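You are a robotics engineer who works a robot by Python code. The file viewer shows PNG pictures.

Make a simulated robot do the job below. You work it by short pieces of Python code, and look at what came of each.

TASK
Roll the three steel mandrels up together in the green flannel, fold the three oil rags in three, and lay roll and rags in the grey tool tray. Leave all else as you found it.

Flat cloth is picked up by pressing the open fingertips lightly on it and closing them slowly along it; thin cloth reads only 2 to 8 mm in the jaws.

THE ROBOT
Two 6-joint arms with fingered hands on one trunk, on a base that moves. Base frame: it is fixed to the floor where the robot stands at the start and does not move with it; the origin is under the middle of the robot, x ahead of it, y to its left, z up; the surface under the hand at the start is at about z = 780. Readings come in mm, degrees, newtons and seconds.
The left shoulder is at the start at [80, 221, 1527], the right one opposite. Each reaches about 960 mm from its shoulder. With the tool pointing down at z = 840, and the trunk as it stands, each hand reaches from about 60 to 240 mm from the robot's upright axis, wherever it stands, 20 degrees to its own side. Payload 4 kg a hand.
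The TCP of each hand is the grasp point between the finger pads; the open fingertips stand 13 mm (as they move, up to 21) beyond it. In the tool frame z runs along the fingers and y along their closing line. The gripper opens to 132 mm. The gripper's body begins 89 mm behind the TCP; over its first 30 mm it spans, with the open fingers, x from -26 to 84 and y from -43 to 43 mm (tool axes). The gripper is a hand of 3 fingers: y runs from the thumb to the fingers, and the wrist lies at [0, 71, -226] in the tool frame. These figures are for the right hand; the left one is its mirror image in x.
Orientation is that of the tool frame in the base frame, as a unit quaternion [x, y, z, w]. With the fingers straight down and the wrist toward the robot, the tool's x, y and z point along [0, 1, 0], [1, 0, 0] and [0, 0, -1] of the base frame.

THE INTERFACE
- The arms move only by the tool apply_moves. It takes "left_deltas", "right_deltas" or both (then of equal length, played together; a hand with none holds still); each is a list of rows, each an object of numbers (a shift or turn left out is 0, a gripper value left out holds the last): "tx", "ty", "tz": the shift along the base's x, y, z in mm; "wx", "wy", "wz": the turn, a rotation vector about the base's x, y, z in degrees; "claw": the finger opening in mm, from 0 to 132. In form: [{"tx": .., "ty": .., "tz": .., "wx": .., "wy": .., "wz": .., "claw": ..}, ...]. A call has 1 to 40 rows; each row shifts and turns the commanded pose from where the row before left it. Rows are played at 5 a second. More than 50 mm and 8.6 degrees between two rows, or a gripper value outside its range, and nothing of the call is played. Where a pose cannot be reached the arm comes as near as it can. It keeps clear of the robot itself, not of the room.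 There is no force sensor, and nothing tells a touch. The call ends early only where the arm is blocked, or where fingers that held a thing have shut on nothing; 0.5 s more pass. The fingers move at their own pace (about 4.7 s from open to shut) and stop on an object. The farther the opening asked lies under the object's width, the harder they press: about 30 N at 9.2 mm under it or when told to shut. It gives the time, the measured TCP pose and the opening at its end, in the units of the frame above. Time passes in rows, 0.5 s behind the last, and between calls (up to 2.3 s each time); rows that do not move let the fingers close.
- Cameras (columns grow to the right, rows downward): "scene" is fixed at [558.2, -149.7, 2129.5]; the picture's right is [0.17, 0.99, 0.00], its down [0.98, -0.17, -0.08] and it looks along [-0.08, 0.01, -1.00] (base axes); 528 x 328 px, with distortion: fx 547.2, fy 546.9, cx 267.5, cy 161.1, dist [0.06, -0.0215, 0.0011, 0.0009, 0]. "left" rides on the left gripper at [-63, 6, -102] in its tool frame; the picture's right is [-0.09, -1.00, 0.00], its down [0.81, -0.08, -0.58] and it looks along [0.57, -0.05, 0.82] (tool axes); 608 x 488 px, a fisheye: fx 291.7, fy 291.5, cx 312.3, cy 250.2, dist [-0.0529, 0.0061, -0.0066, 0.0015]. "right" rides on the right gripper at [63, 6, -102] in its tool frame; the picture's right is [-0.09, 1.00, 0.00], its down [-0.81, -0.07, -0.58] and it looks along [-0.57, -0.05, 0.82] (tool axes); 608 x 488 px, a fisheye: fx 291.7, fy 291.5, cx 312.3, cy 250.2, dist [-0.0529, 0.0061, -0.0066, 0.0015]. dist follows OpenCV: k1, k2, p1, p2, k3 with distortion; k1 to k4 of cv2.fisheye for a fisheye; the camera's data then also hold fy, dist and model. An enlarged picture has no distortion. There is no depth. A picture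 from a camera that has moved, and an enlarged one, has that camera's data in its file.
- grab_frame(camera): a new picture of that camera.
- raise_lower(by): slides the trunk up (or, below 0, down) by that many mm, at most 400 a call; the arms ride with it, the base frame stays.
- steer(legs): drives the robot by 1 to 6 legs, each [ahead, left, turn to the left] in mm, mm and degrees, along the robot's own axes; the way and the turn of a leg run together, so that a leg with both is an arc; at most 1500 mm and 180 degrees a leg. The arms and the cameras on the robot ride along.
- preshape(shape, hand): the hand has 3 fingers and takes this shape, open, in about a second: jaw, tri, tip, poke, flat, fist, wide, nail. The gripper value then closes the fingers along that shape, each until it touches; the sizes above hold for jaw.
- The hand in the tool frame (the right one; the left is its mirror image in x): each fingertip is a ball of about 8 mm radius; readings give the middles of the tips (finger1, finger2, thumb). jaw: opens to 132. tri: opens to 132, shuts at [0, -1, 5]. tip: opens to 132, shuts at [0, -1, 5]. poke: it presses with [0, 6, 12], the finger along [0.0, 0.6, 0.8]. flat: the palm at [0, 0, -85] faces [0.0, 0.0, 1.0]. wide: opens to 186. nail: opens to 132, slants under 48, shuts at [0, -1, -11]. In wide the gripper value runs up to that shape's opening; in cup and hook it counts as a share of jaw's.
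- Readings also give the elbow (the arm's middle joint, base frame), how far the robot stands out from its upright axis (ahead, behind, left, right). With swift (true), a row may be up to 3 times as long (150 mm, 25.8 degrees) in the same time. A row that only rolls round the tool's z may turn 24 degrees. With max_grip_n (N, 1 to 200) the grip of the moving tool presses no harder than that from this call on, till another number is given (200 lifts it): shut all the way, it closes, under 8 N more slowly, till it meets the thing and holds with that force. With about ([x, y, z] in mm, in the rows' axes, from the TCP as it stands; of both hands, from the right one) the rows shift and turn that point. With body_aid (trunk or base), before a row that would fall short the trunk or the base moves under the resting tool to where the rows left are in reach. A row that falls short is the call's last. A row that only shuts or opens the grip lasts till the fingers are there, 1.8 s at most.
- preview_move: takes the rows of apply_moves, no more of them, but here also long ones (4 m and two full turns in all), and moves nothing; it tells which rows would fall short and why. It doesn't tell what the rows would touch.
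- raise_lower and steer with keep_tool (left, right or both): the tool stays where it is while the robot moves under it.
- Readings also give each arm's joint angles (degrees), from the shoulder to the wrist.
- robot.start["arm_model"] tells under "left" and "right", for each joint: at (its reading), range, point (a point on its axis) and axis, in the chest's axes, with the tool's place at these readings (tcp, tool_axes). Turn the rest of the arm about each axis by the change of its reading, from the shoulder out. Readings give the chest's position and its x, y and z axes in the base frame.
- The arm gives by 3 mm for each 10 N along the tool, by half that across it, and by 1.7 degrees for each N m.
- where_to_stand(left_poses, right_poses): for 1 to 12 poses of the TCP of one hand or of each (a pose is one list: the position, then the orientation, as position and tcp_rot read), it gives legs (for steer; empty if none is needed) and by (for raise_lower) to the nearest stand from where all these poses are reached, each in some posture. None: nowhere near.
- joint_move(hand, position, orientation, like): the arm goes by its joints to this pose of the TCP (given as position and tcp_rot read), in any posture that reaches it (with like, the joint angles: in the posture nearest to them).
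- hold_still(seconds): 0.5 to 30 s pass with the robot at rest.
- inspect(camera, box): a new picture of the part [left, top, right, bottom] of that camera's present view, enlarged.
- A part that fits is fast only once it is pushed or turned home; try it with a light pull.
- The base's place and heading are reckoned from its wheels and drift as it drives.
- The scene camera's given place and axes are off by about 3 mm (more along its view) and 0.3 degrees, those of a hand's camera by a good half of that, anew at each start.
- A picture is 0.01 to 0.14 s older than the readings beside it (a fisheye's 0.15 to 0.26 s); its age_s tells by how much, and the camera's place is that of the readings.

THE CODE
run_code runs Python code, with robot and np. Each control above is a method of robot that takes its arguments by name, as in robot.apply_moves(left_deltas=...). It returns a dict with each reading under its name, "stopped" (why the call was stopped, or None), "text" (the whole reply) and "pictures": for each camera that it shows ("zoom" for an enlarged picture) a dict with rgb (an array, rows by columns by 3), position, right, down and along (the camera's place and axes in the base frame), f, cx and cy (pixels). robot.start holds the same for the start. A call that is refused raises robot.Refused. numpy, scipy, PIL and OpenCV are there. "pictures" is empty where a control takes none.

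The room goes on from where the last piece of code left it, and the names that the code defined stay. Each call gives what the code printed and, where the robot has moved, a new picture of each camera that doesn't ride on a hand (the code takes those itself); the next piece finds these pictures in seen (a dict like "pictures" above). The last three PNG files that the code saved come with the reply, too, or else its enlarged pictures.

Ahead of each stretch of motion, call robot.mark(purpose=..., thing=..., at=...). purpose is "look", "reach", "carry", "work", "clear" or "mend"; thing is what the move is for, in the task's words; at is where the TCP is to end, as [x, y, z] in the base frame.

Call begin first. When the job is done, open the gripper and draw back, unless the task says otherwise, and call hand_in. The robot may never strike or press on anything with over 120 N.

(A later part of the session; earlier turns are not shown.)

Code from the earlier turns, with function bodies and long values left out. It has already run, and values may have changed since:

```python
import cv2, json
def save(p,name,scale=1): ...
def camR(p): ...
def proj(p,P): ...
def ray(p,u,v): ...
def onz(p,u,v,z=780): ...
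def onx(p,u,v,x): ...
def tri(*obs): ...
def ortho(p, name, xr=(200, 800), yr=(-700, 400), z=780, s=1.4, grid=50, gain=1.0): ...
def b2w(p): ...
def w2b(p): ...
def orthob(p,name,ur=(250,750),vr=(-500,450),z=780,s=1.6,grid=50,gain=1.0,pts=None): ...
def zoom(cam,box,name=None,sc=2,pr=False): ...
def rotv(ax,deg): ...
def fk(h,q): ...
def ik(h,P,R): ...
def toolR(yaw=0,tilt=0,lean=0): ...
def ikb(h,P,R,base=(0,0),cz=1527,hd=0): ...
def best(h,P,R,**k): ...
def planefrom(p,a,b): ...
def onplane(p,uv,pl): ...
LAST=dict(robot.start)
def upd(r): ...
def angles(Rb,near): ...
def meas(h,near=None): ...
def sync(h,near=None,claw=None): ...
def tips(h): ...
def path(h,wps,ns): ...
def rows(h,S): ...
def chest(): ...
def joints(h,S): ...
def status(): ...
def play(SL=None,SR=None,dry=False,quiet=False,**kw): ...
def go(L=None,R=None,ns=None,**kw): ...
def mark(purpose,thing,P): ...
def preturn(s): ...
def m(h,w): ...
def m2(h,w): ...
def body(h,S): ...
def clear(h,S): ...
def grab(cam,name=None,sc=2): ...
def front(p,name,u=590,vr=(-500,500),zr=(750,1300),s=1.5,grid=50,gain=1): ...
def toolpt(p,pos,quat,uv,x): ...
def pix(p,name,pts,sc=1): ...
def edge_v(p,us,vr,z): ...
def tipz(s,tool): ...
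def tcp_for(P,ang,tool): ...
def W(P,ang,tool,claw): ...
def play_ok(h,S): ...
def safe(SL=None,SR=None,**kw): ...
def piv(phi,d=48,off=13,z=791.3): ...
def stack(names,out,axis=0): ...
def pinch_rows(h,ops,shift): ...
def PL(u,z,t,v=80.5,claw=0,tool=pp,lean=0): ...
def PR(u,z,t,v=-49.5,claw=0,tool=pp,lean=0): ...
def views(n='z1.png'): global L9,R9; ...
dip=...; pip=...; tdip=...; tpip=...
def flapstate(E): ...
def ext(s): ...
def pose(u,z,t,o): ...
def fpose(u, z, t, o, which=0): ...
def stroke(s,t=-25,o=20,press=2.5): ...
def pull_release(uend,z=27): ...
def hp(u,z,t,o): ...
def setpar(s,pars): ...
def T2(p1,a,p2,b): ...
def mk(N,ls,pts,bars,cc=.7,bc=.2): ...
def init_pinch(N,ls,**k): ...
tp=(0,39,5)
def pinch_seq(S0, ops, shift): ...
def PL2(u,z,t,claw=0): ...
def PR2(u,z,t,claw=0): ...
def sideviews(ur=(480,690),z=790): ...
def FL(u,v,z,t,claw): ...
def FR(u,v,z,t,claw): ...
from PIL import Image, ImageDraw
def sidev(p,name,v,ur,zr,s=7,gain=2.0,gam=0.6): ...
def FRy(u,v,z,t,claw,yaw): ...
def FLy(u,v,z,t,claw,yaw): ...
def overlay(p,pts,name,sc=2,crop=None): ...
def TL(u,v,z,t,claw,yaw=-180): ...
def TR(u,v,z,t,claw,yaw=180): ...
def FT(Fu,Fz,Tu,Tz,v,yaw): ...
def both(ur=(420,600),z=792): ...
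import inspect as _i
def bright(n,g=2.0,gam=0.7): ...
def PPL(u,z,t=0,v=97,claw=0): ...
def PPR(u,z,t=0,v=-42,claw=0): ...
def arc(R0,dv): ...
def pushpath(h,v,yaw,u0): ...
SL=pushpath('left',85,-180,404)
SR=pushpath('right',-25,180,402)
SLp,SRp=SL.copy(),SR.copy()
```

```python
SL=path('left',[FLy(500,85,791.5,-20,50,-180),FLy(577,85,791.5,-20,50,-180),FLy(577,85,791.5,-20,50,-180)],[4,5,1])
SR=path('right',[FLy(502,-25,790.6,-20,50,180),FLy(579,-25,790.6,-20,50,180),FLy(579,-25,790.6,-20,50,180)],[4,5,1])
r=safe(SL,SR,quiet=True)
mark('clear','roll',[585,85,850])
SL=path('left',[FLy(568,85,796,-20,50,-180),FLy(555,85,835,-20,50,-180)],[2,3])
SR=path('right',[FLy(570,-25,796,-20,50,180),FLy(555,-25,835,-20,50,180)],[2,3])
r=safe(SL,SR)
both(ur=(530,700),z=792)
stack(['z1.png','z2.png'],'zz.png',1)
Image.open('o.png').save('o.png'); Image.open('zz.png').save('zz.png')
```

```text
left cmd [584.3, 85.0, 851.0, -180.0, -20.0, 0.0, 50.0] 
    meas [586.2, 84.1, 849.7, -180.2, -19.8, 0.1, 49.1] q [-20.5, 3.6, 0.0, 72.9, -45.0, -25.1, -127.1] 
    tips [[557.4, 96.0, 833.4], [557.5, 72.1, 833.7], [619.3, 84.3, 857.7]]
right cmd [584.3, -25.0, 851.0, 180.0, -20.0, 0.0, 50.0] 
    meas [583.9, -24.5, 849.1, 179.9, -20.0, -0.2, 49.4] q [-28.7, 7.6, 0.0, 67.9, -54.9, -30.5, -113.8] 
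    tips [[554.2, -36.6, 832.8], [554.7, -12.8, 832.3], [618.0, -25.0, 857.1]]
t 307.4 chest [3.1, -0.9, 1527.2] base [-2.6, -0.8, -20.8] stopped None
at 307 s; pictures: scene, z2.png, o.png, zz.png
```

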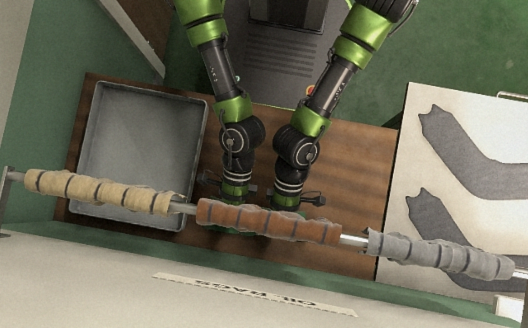

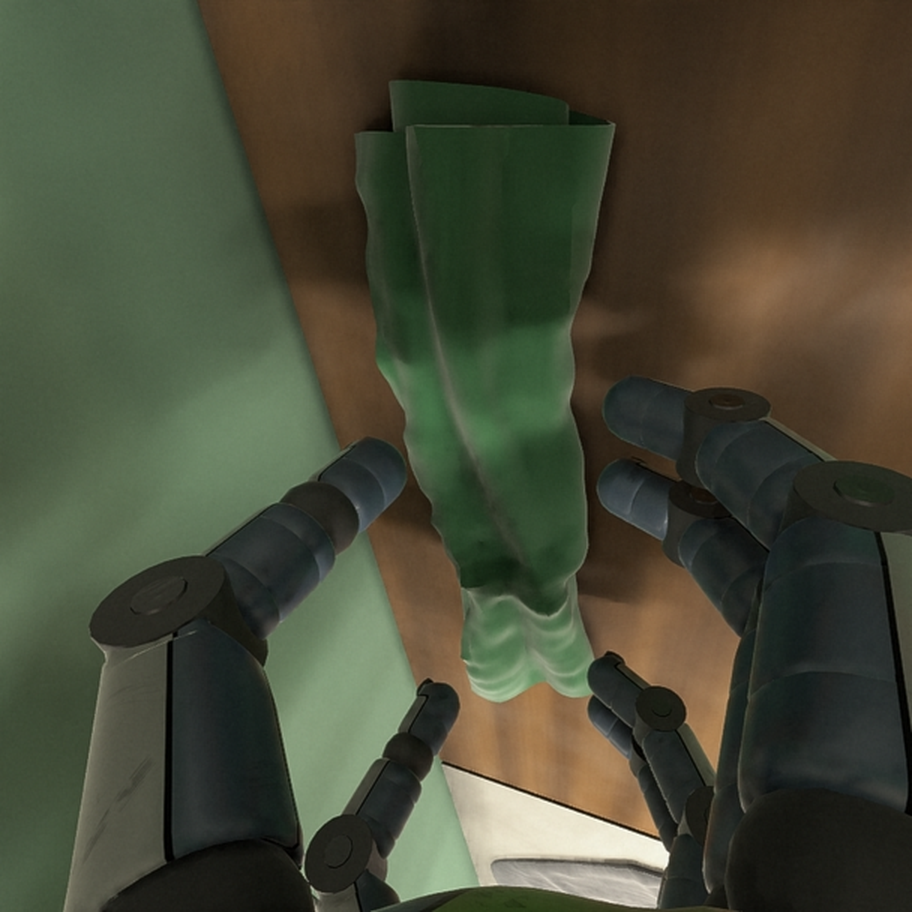

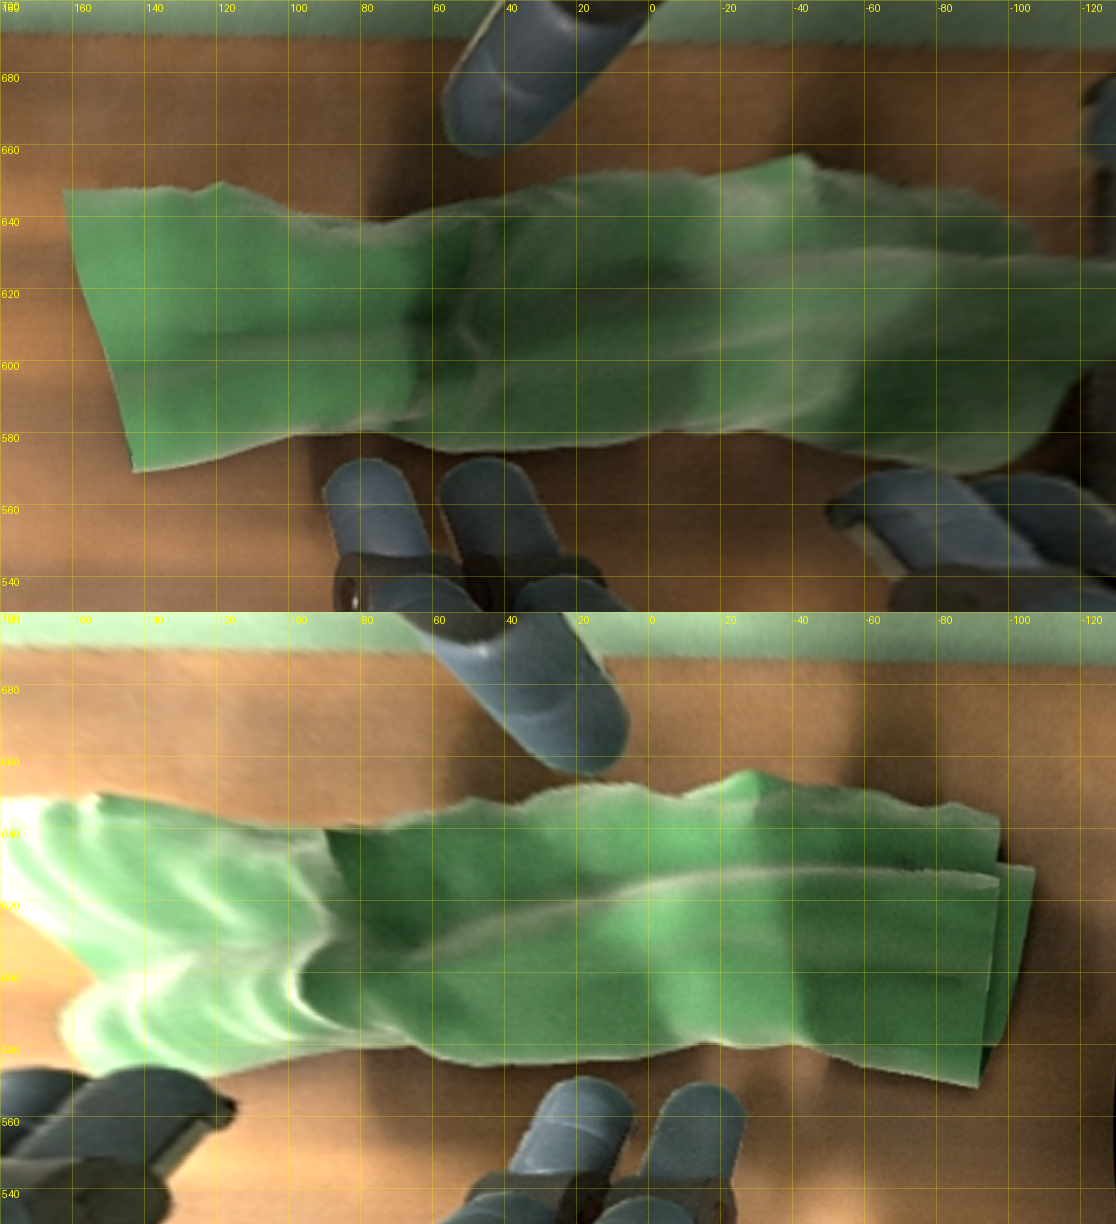

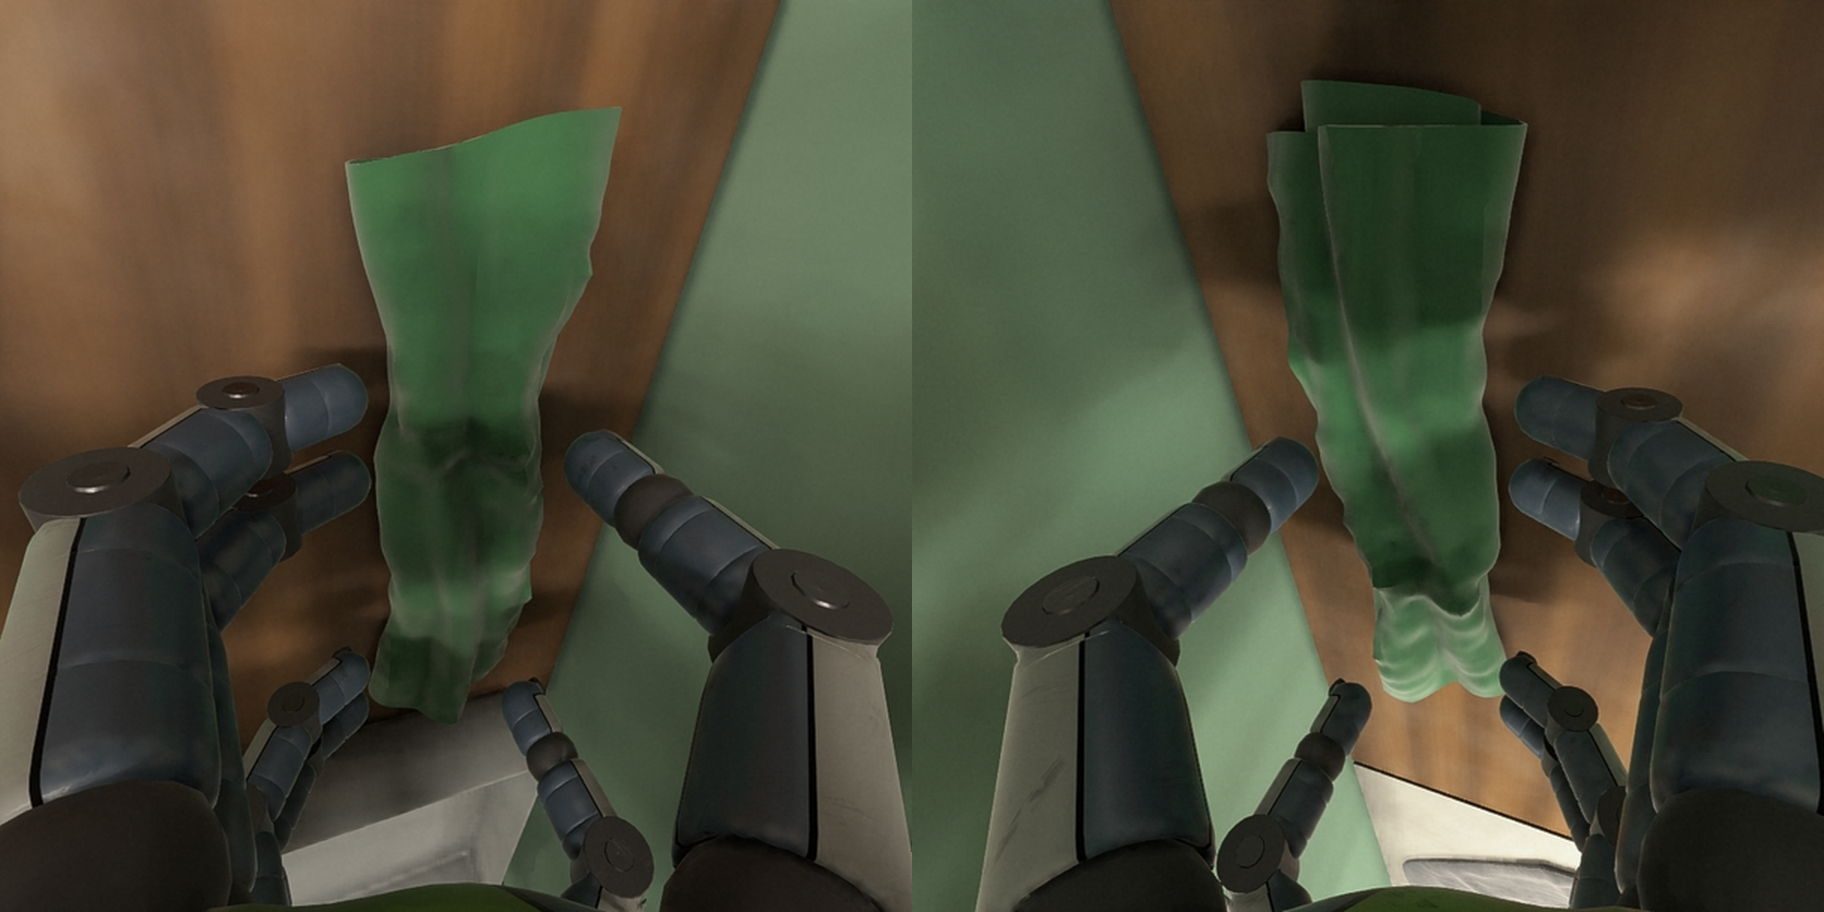

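```python
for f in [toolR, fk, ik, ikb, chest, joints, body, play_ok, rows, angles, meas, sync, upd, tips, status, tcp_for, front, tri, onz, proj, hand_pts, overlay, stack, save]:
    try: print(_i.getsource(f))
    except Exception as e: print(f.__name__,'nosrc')
print(json.dumps(robot.start['arm_model'],default=lambda x: np.round(x,1).tolist())[:3000])
print(tp,pip,dip,tpip,tdip)
print(LAST['text'] if 'text' in LAST else LAST.keys())
```

```text
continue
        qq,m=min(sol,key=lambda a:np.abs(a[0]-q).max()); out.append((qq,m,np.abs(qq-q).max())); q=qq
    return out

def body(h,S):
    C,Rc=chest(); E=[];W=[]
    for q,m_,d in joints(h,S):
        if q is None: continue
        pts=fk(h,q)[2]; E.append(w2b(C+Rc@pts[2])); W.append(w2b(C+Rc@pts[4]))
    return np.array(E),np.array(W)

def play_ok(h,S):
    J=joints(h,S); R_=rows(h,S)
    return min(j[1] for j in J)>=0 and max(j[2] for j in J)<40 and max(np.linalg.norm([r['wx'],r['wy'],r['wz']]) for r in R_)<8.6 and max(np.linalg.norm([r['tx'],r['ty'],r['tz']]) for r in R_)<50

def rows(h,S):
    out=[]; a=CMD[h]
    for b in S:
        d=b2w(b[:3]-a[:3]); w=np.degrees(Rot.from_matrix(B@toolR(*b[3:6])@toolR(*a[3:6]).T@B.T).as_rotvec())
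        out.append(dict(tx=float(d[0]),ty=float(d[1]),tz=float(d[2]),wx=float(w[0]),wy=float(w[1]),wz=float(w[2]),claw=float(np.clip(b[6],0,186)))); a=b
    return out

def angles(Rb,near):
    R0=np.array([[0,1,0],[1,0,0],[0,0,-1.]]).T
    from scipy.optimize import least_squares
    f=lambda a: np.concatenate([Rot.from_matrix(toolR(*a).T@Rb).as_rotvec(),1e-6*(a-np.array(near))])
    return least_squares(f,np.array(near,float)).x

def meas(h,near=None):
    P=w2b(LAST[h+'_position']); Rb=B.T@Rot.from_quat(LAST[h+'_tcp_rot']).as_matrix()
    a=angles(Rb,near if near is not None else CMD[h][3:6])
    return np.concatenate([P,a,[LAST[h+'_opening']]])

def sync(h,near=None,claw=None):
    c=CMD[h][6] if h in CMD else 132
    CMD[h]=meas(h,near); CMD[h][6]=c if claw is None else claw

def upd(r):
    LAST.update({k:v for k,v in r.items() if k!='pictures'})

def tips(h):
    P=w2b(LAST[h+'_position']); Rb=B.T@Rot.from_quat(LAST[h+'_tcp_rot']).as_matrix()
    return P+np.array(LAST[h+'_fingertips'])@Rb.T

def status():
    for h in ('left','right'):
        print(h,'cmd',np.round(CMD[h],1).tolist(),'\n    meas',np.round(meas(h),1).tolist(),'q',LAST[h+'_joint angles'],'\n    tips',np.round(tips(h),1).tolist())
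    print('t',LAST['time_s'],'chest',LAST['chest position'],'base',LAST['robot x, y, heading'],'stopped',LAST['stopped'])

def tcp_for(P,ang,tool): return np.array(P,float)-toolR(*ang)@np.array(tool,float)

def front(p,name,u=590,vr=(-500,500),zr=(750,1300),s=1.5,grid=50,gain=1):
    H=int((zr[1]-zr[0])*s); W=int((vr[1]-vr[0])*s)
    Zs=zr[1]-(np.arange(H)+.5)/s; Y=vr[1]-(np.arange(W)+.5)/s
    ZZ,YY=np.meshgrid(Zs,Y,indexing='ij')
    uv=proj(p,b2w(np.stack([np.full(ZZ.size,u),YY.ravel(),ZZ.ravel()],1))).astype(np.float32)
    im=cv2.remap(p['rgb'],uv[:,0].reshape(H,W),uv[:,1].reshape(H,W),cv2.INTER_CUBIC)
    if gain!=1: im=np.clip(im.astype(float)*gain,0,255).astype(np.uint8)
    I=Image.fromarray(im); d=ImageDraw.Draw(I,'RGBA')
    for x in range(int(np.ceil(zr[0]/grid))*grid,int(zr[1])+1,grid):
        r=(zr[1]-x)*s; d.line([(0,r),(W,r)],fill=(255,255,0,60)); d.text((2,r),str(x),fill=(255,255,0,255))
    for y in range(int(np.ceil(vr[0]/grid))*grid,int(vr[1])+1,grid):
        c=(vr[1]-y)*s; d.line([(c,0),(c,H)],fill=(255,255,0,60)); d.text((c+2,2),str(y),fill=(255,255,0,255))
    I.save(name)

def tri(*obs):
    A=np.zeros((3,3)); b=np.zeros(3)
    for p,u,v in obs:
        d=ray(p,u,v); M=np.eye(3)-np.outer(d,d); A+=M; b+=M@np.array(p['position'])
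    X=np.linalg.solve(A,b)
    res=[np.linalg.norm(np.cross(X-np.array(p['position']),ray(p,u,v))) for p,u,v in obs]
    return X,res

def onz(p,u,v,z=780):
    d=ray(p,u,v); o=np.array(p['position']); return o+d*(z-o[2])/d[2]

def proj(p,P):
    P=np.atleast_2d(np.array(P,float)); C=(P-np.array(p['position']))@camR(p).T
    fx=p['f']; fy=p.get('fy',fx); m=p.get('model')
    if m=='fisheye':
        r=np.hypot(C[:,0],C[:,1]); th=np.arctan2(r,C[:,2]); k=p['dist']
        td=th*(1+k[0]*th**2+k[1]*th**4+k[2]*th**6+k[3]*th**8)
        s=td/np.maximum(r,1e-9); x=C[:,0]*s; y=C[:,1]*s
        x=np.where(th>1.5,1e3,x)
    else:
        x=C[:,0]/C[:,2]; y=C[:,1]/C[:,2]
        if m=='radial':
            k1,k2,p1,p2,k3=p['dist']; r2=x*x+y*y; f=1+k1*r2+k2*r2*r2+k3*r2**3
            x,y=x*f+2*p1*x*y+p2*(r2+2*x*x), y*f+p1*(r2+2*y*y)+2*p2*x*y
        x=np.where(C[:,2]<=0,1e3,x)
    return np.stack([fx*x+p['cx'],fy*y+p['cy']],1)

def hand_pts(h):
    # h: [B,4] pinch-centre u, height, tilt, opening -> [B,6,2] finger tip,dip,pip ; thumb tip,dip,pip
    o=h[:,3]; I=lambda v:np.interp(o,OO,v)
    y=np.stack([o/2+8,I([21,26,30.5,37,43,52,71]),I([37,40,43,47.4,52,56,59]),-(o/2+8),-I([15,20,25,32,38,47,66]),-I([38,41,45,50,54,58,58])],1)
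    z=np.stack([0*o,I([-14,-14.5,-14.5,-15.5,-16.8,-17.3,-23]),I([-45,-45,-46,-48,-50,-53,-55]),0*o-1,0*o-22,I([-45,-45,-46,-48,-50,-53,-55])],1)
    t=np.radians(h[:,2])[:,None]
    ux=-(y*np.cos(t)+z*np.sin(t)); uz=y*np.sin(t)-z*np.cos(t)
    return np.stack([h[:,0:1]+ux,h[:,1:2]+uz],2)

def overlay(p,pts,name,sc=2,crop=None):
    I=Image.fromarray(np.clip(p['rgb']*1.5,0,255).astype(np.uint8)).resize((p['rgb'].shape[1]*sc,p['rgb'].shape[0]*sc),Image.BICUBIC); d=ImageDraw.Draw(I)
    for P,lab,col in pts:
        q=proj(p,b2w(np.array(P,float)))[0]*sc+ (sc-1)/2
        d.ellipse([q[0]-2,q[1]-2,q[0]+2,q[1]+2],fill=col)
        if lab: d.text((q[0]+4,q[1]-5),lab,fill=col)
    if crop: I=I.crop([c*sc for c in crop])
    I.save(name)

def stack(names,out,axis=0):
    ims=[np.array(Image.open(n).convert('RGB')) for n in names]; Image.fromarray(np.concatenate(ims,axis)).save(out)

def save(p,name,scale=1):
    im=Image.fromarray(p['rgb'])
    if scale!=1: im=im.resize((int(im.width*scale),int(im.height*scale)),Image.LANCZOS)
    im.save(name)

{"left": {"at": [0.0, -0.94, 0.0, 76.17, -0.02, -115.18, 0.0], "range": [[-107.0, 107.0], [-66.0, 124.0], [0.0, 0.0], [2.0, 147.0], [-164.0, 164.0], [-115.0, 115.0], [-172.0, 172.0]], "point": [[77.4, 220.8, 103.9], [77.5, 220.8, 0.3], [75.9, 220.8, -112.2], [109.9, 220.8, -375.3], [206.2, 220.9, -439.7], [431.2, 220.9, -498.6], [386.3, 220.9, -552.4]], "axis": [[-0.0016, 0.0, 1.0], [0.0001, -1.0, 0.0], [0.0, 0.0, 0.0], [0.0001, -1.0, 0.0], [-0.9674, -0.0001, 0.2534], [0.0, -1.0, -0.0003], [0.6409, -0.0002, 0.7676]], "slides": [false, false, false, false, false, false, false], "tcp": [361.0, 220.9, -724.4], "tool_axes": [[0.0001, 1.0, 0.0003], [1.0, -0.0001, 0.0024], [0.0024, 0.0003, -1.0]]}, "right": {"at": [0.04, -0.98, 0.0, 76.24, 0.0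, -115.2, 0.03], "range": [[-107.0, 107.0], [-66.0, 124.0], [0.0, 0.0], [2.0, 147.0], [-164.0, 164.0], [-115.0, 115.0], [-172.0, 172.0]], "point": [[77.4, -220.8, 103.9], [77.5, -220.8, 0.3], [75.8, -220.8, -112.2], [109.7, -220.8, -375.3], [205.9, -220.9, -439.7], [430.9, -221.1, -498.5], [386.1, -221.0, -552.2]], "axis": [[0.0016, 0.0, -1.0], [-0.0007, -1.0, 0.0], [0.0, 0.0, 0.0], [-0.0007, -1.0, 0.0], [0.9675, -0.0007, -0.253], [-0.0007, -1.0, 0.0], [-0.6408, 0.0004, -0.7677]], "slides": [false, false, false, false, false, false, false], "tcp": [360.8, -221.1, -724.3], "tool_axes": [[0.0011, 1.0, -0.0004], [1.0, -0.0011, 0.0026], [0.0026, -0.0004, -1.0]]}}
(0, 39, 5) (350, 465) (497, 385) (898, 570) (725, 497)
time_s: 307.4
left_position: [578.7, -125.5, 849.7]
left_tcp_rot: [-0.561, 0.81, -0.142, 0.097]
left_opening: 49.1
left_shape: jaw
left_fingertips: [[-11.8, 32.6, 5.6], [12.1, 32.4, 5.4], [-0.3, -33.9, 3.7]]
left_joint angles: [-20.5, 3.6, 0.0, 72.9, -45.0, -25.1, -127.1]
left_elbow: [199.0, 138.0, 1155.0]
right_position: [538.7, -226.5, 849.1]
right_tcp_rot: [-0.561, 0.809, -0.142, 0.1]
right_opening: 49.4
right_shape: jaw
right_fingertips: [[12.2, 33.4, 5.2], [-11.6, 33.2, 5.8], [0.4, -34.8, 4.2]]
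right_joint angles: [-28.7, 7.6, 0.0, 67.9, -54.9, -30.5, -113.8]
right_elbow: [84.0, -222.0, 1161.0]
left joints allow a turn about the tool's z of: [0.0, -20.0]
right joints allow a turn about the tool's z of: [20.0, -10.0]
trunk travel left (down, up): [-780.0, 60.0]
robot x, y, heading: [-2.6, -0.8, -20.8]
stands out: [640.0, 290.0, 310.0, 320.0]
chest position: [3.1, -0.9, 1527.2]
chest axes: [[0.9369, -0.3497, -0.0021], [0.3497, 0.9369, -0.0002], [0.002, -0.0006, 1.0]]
at 307 s; pictures: none, as the robot has not moved
```

```python
print(OO)
pl=grab('left','l.png',1.5); pr=grab('right','r.png',1.5); ps=grab('scene','s.png',2.5)
```

```text
[-10, 0, 11, 25, 40, 60, 132]
at 307 s; pictures: l.png, r.png, s.png
```

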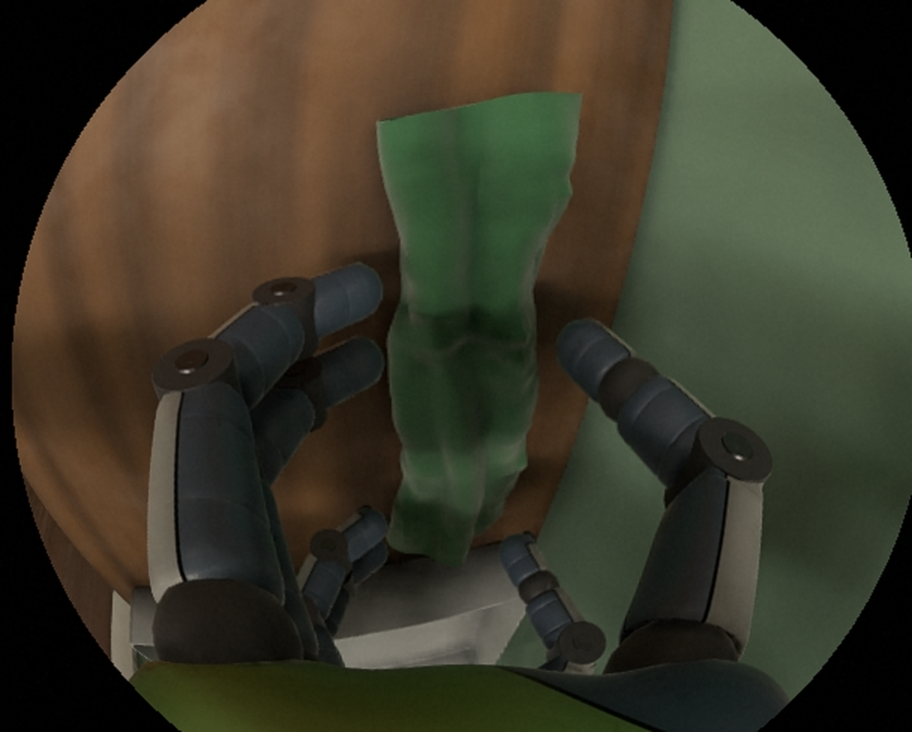

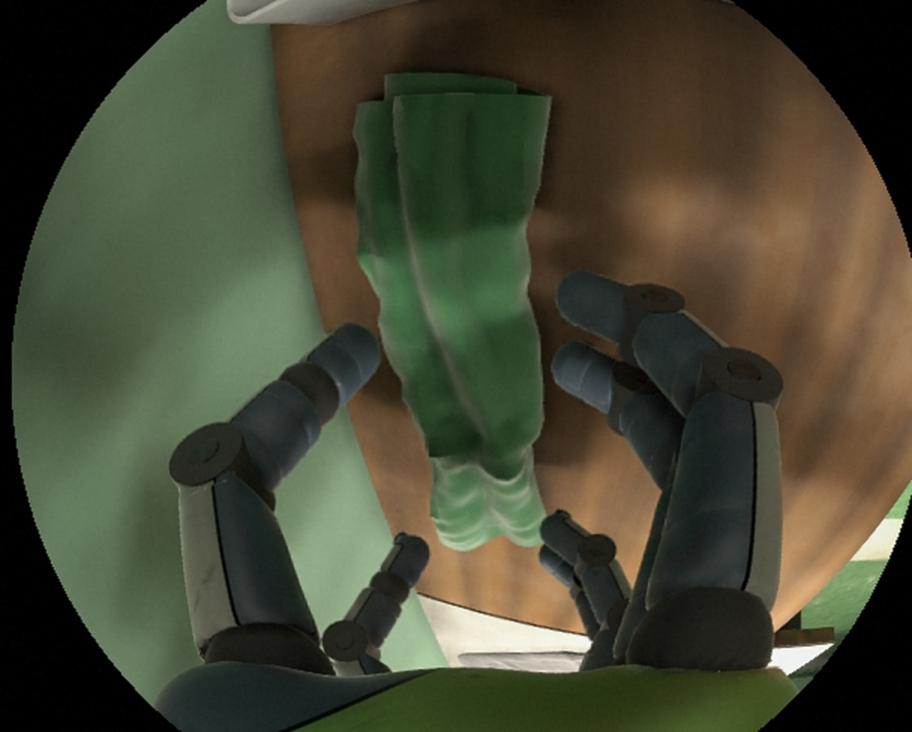

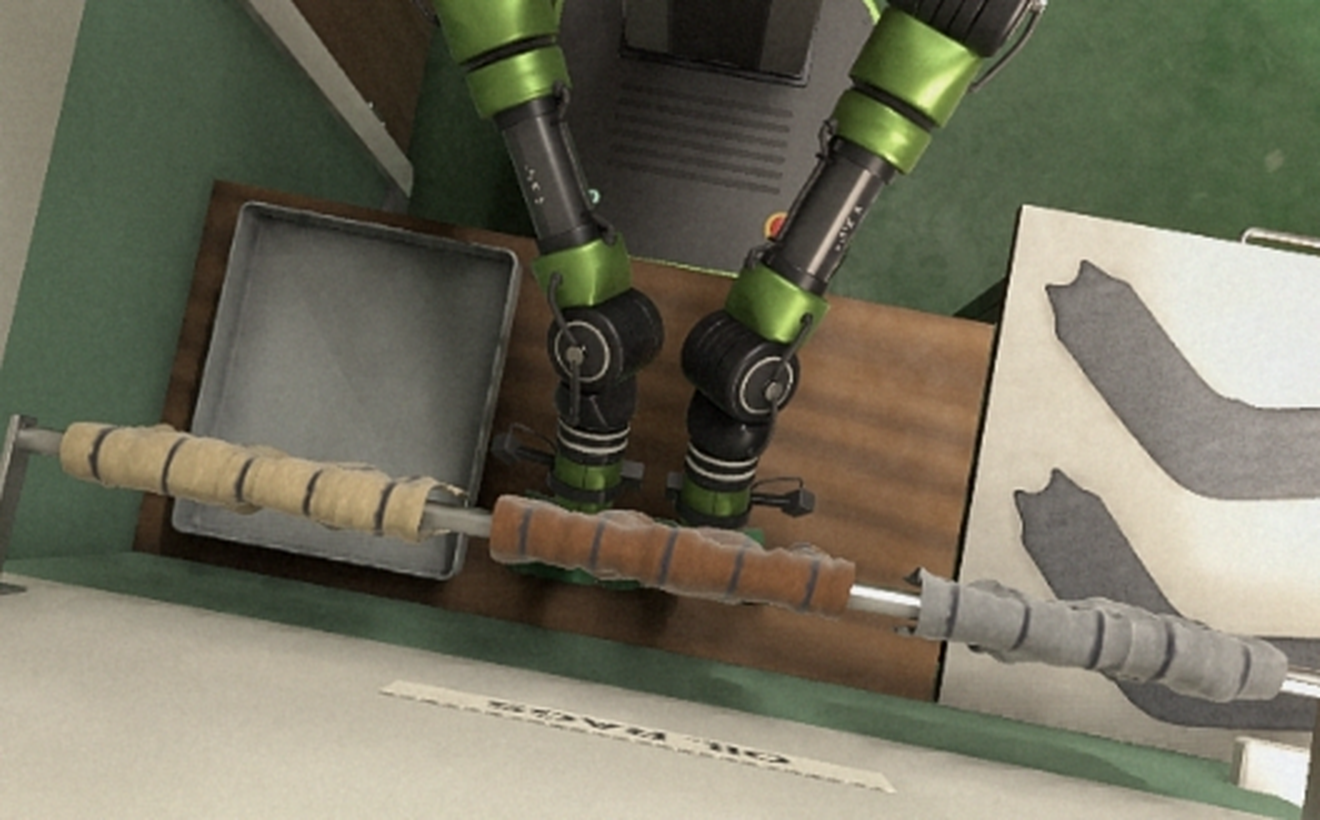

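```python
ps=grab('scene')
orthob(ps,'a.png',ur=(-150,800),vr=(-800,900),z=0,s=0.9,grid=100,gain=1.3)
orthob(ps,'b.png',ur=(50,800),vr=(-800,900),z=780,s=0.9,grid=100,gain=1.3)
stack(['a.png','b.png'],'ab.png',0)
Z=zoom('scene',[185,170,355,270]); orthob(Z,'r1.png',ur=(560,650),vr=(-70,220),z=1214,s=6,grid=10,gain=1.2)
orthob(Z,'r2.png',ur=(560,650),vr=(-70,220),z=1080,s=6,grid=10,gain=1.2)
stack(['r1.png','r2.png'],'rr.png',0)
Image.open('ab.png').save('ab.png'); Image.open('rr.png').save('rr.png')
print(w2b(np.array(ps['position'])))
```

```text
[ 575.37204202   54.26180299 2129.5       ]
at 307 s; pictures: r2.png, ab.png, rr.png
```

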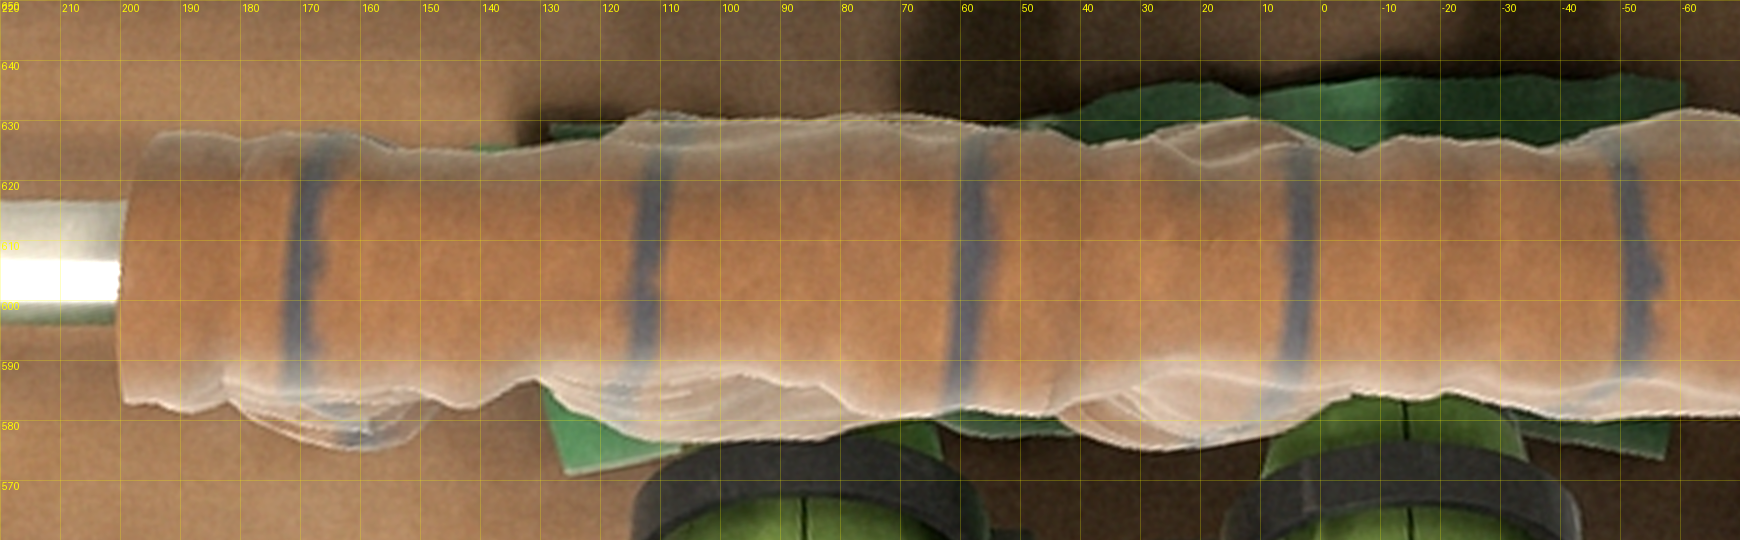

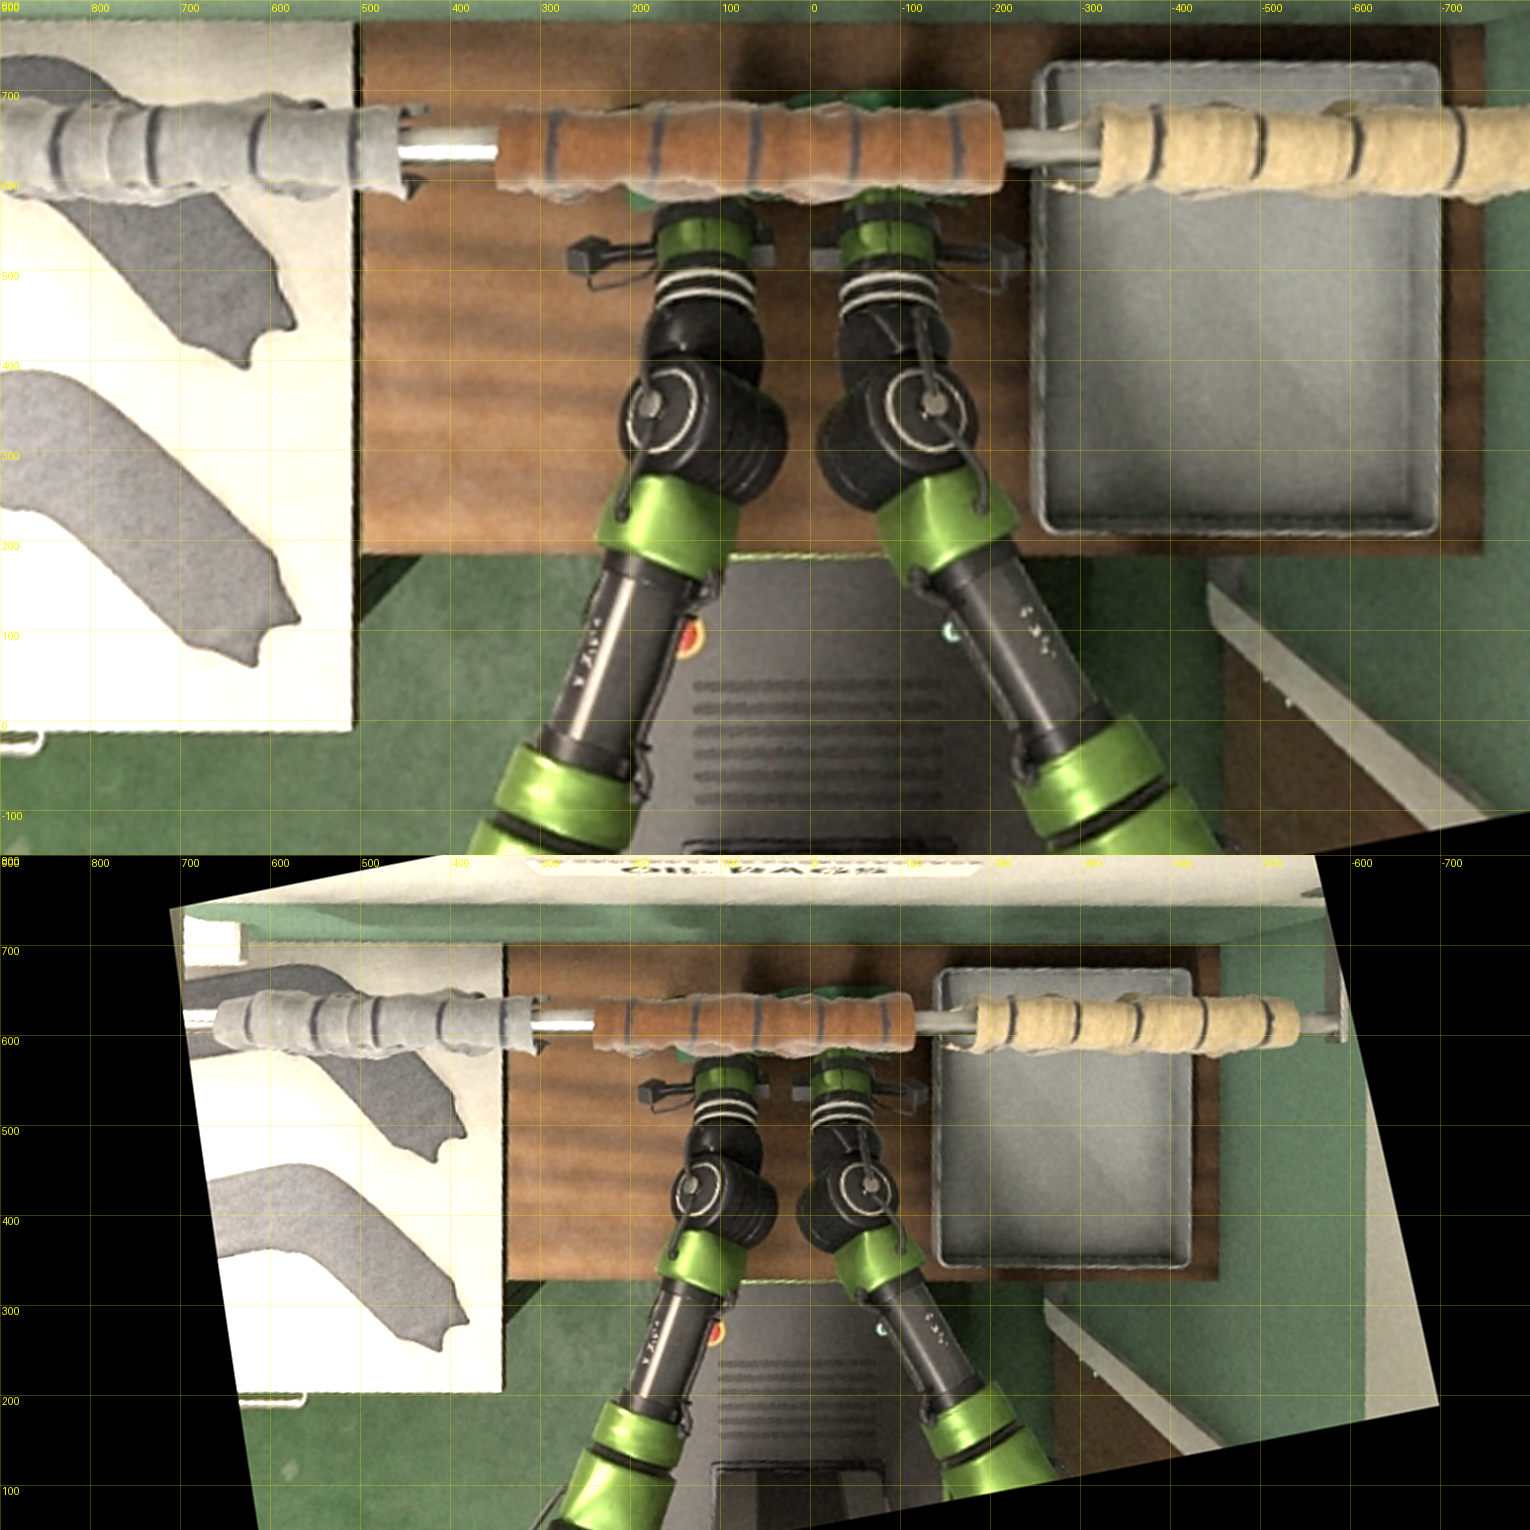

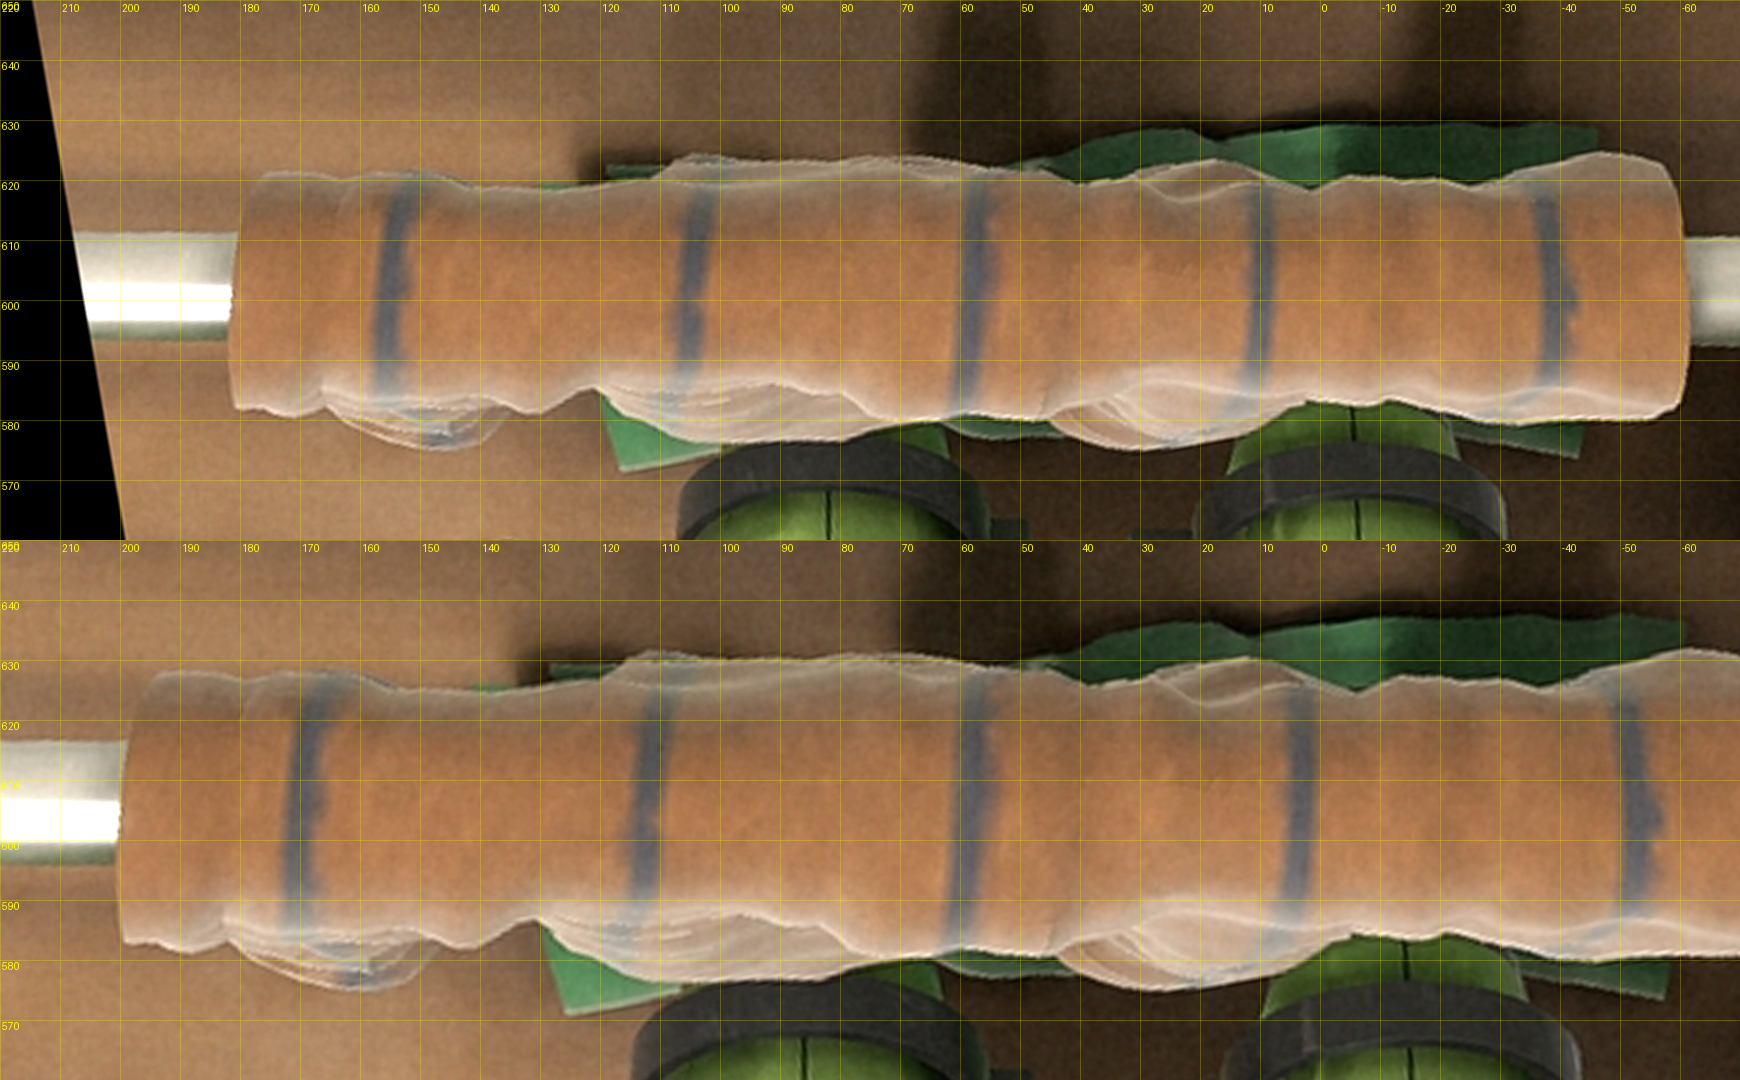

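```python
def toolR(yaw=0,tilt=0,lean=0):
    R=np.array([[0,1,0],[1,0,0],[0,0,-1.]]).T
    return rotv([0,0,1],yaw)@R@rotv([0,1,0],lean)@rotv([1,0,0],-tilt)
def sol(h,s,cz=1527,base=(0,0),hd=-0.4,branch=-1):
    o=ikb(h,s[:3],toolR(*s[3:6]),base,cz,hd)
    o=[x for x in o if np.sign(x[0][4])==branch]
    return o[0] if o else (None,-999)
def elb(h,q,cz=1527,base=(0,0),hd=-0.4):
    Rb=rotv([0,0,1],hd); p=fk(h,q)[2]; c=np.array([base[0]+2.5,base[1],cz]); return c+Rb@p[2],c+Rb@p[4]
for nm,vc,hd in (('rust',57,-0.4),('yellow',-217,-0.4),('yellow',-217,-25),('grey',346,-0.4),('grey',346,25),('grey',346,40)):
  for cz in (1527,1400,1300):
    for h,sg in (('left',1),('right',-1)):
        best_=[]
        for dy in (0,10,20):
            for ln in (0,10,20):
                s=np.array([588,vc+sg*90,1098,-sg*180+sg*dy,-122,-sg*ln,0])
                for lsg in (1,-1):
                    s[5]=lsg*ln
                    q,m=sol(h,s,cz,hd=hd)
                    if m>=3 and q[3]<0: best_.append((dy+ln,dy,lsg*ln,round(m),np.round(q).astype(int).tolist(),[np.round(x).astype(int).tolist() for x in elb(h,q,cz,hd=hd)]))
        best_.sort(key=lambda a:(a[0],-a[3]))
        print(nm,hd,cz,h,best_[0][1:] if best_ else None)
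```

```text
rust -0.4 1527 left None
rust -0.4 1527 right None
rust -0.4 1400 left (0, 20, 9, [-21, 1, 79, -155, -89, -16], [[126, 204, 1026], [434, 86, 929]])
rust -0.4 1400 right (0, -20, 11, [-35, 11, 67, -153, -97, -27], [[168, -159, 1039], [434, 28, 929]])
rust -0.4 1300 left (0, 20, 10, [-21, -1, 98, -154, -74, -23], [[113, 209, 925], [434, 86, 929]])
rust -0.4 1300 right (0, -20, 11, [-35, 8, 87, -153, -81, -35], [[153, -170, 934], [434, 28, 929]])
yellow -0.4 1527 left None
yellow -0.4 1527 right (10, -20, 4, [-1, 13, 38, -156, -111, 5], [[203, -221, 1171], [447, -220, 929]])
yellow -0.4 1400 left (0, 10, 5, [-47, 30, 36, -159, -107, -38], [[231, 60, 1094], [434, -158, 921]])
yellow -0.4 1400 right (10, -20, 6, [-1, 0, 80, -158, -85, -6], [[117, -221, 1025], [447, -220, 929]])
yellow -0.4 1300 left (0, 10, 4, [-47, 22, 67, -160, -86, -46], [[202, 92, 967], [434, -158, 921]])
yellow -0.4 1300 right (0, -20, 4, [4, -4, 101, -160, -64, 1], [[91, -222, 924], [434, -246, 929]])
yellow -25 1527 left None
yellow -25 1527 right None
yellow -25 1400 left (0, 10, 4, [-26, 9, 68, -160, -98, -45], [[228, 92, 1036], [434, -158, 921]])
yellow -25 1400 right (10, -20, 6, [-27, 17, 58, -158, -90, -5], [[126, -229, 1053], [447, -220, 929]])
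yellow -25 1300 left (0, 10, 4, [-26, 6, 88, -160, -82, -51], [[216, 108, 931], [434, -158, 921]])
yellow -25 1300 right (0, -20, 4, [-23, 11, 83, -160, -67, 0], [[90, -236, 940], [434, -246, 929]])
grey -0.4 1527 left None
grey -0.4 1527 right None
grey -0.4 1400 left (20, 20, 5, [16, 5, 75, -159, -84, -1], [[147, 238, 1029], [464, 326, 929]])
grey -0.4 1400 right None
grey -0.4 1300 left (20, 20, 6, [16, 2, 94, -158, -67, -7], [[133, 234, 927], [464, 326, 929]])
grey -0.4 1300 right None
grey 25 1527 left None
grey 25 1527 right None
grey 25 1400 left (20, 20, 6, [-14, 22, 50, -158, -92, -2], [[155, 267, 1069], [464, 326, 929]])
grey 25 1400 right None
grey 25 1300 left (10, 20, 3, [-11, 16, 77, -161, -68, 3], [[114, 266, 950], [447, 349, 929]])
grey 25 1300 right (0, -10, 5, [-34, 24, 64, -159, -91, -57], [[262, -6, 973], [435, 287, 921]])
grey 40 1527 left None
grey 40 1527 right None
grey 40 1400 left None
grey 40 1400 right (0, -10, 5, [-20, 18, 56, -159, -105, -53], [[278, 11, 1054], [435, 287, 921]])
grey 40 1300 left (20, 20, 6, [-29, 29, 57, -158, -79, -7], [[132, 261, 992], [464, 326, 929]])
grey 40 1300 right (0, -10, 5, [-20, 13, 79, -159, -87, -60], [[265, -12, 944], [435, 287, 921]])
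at 307 s; pictures: none, as the robot has not moved
```

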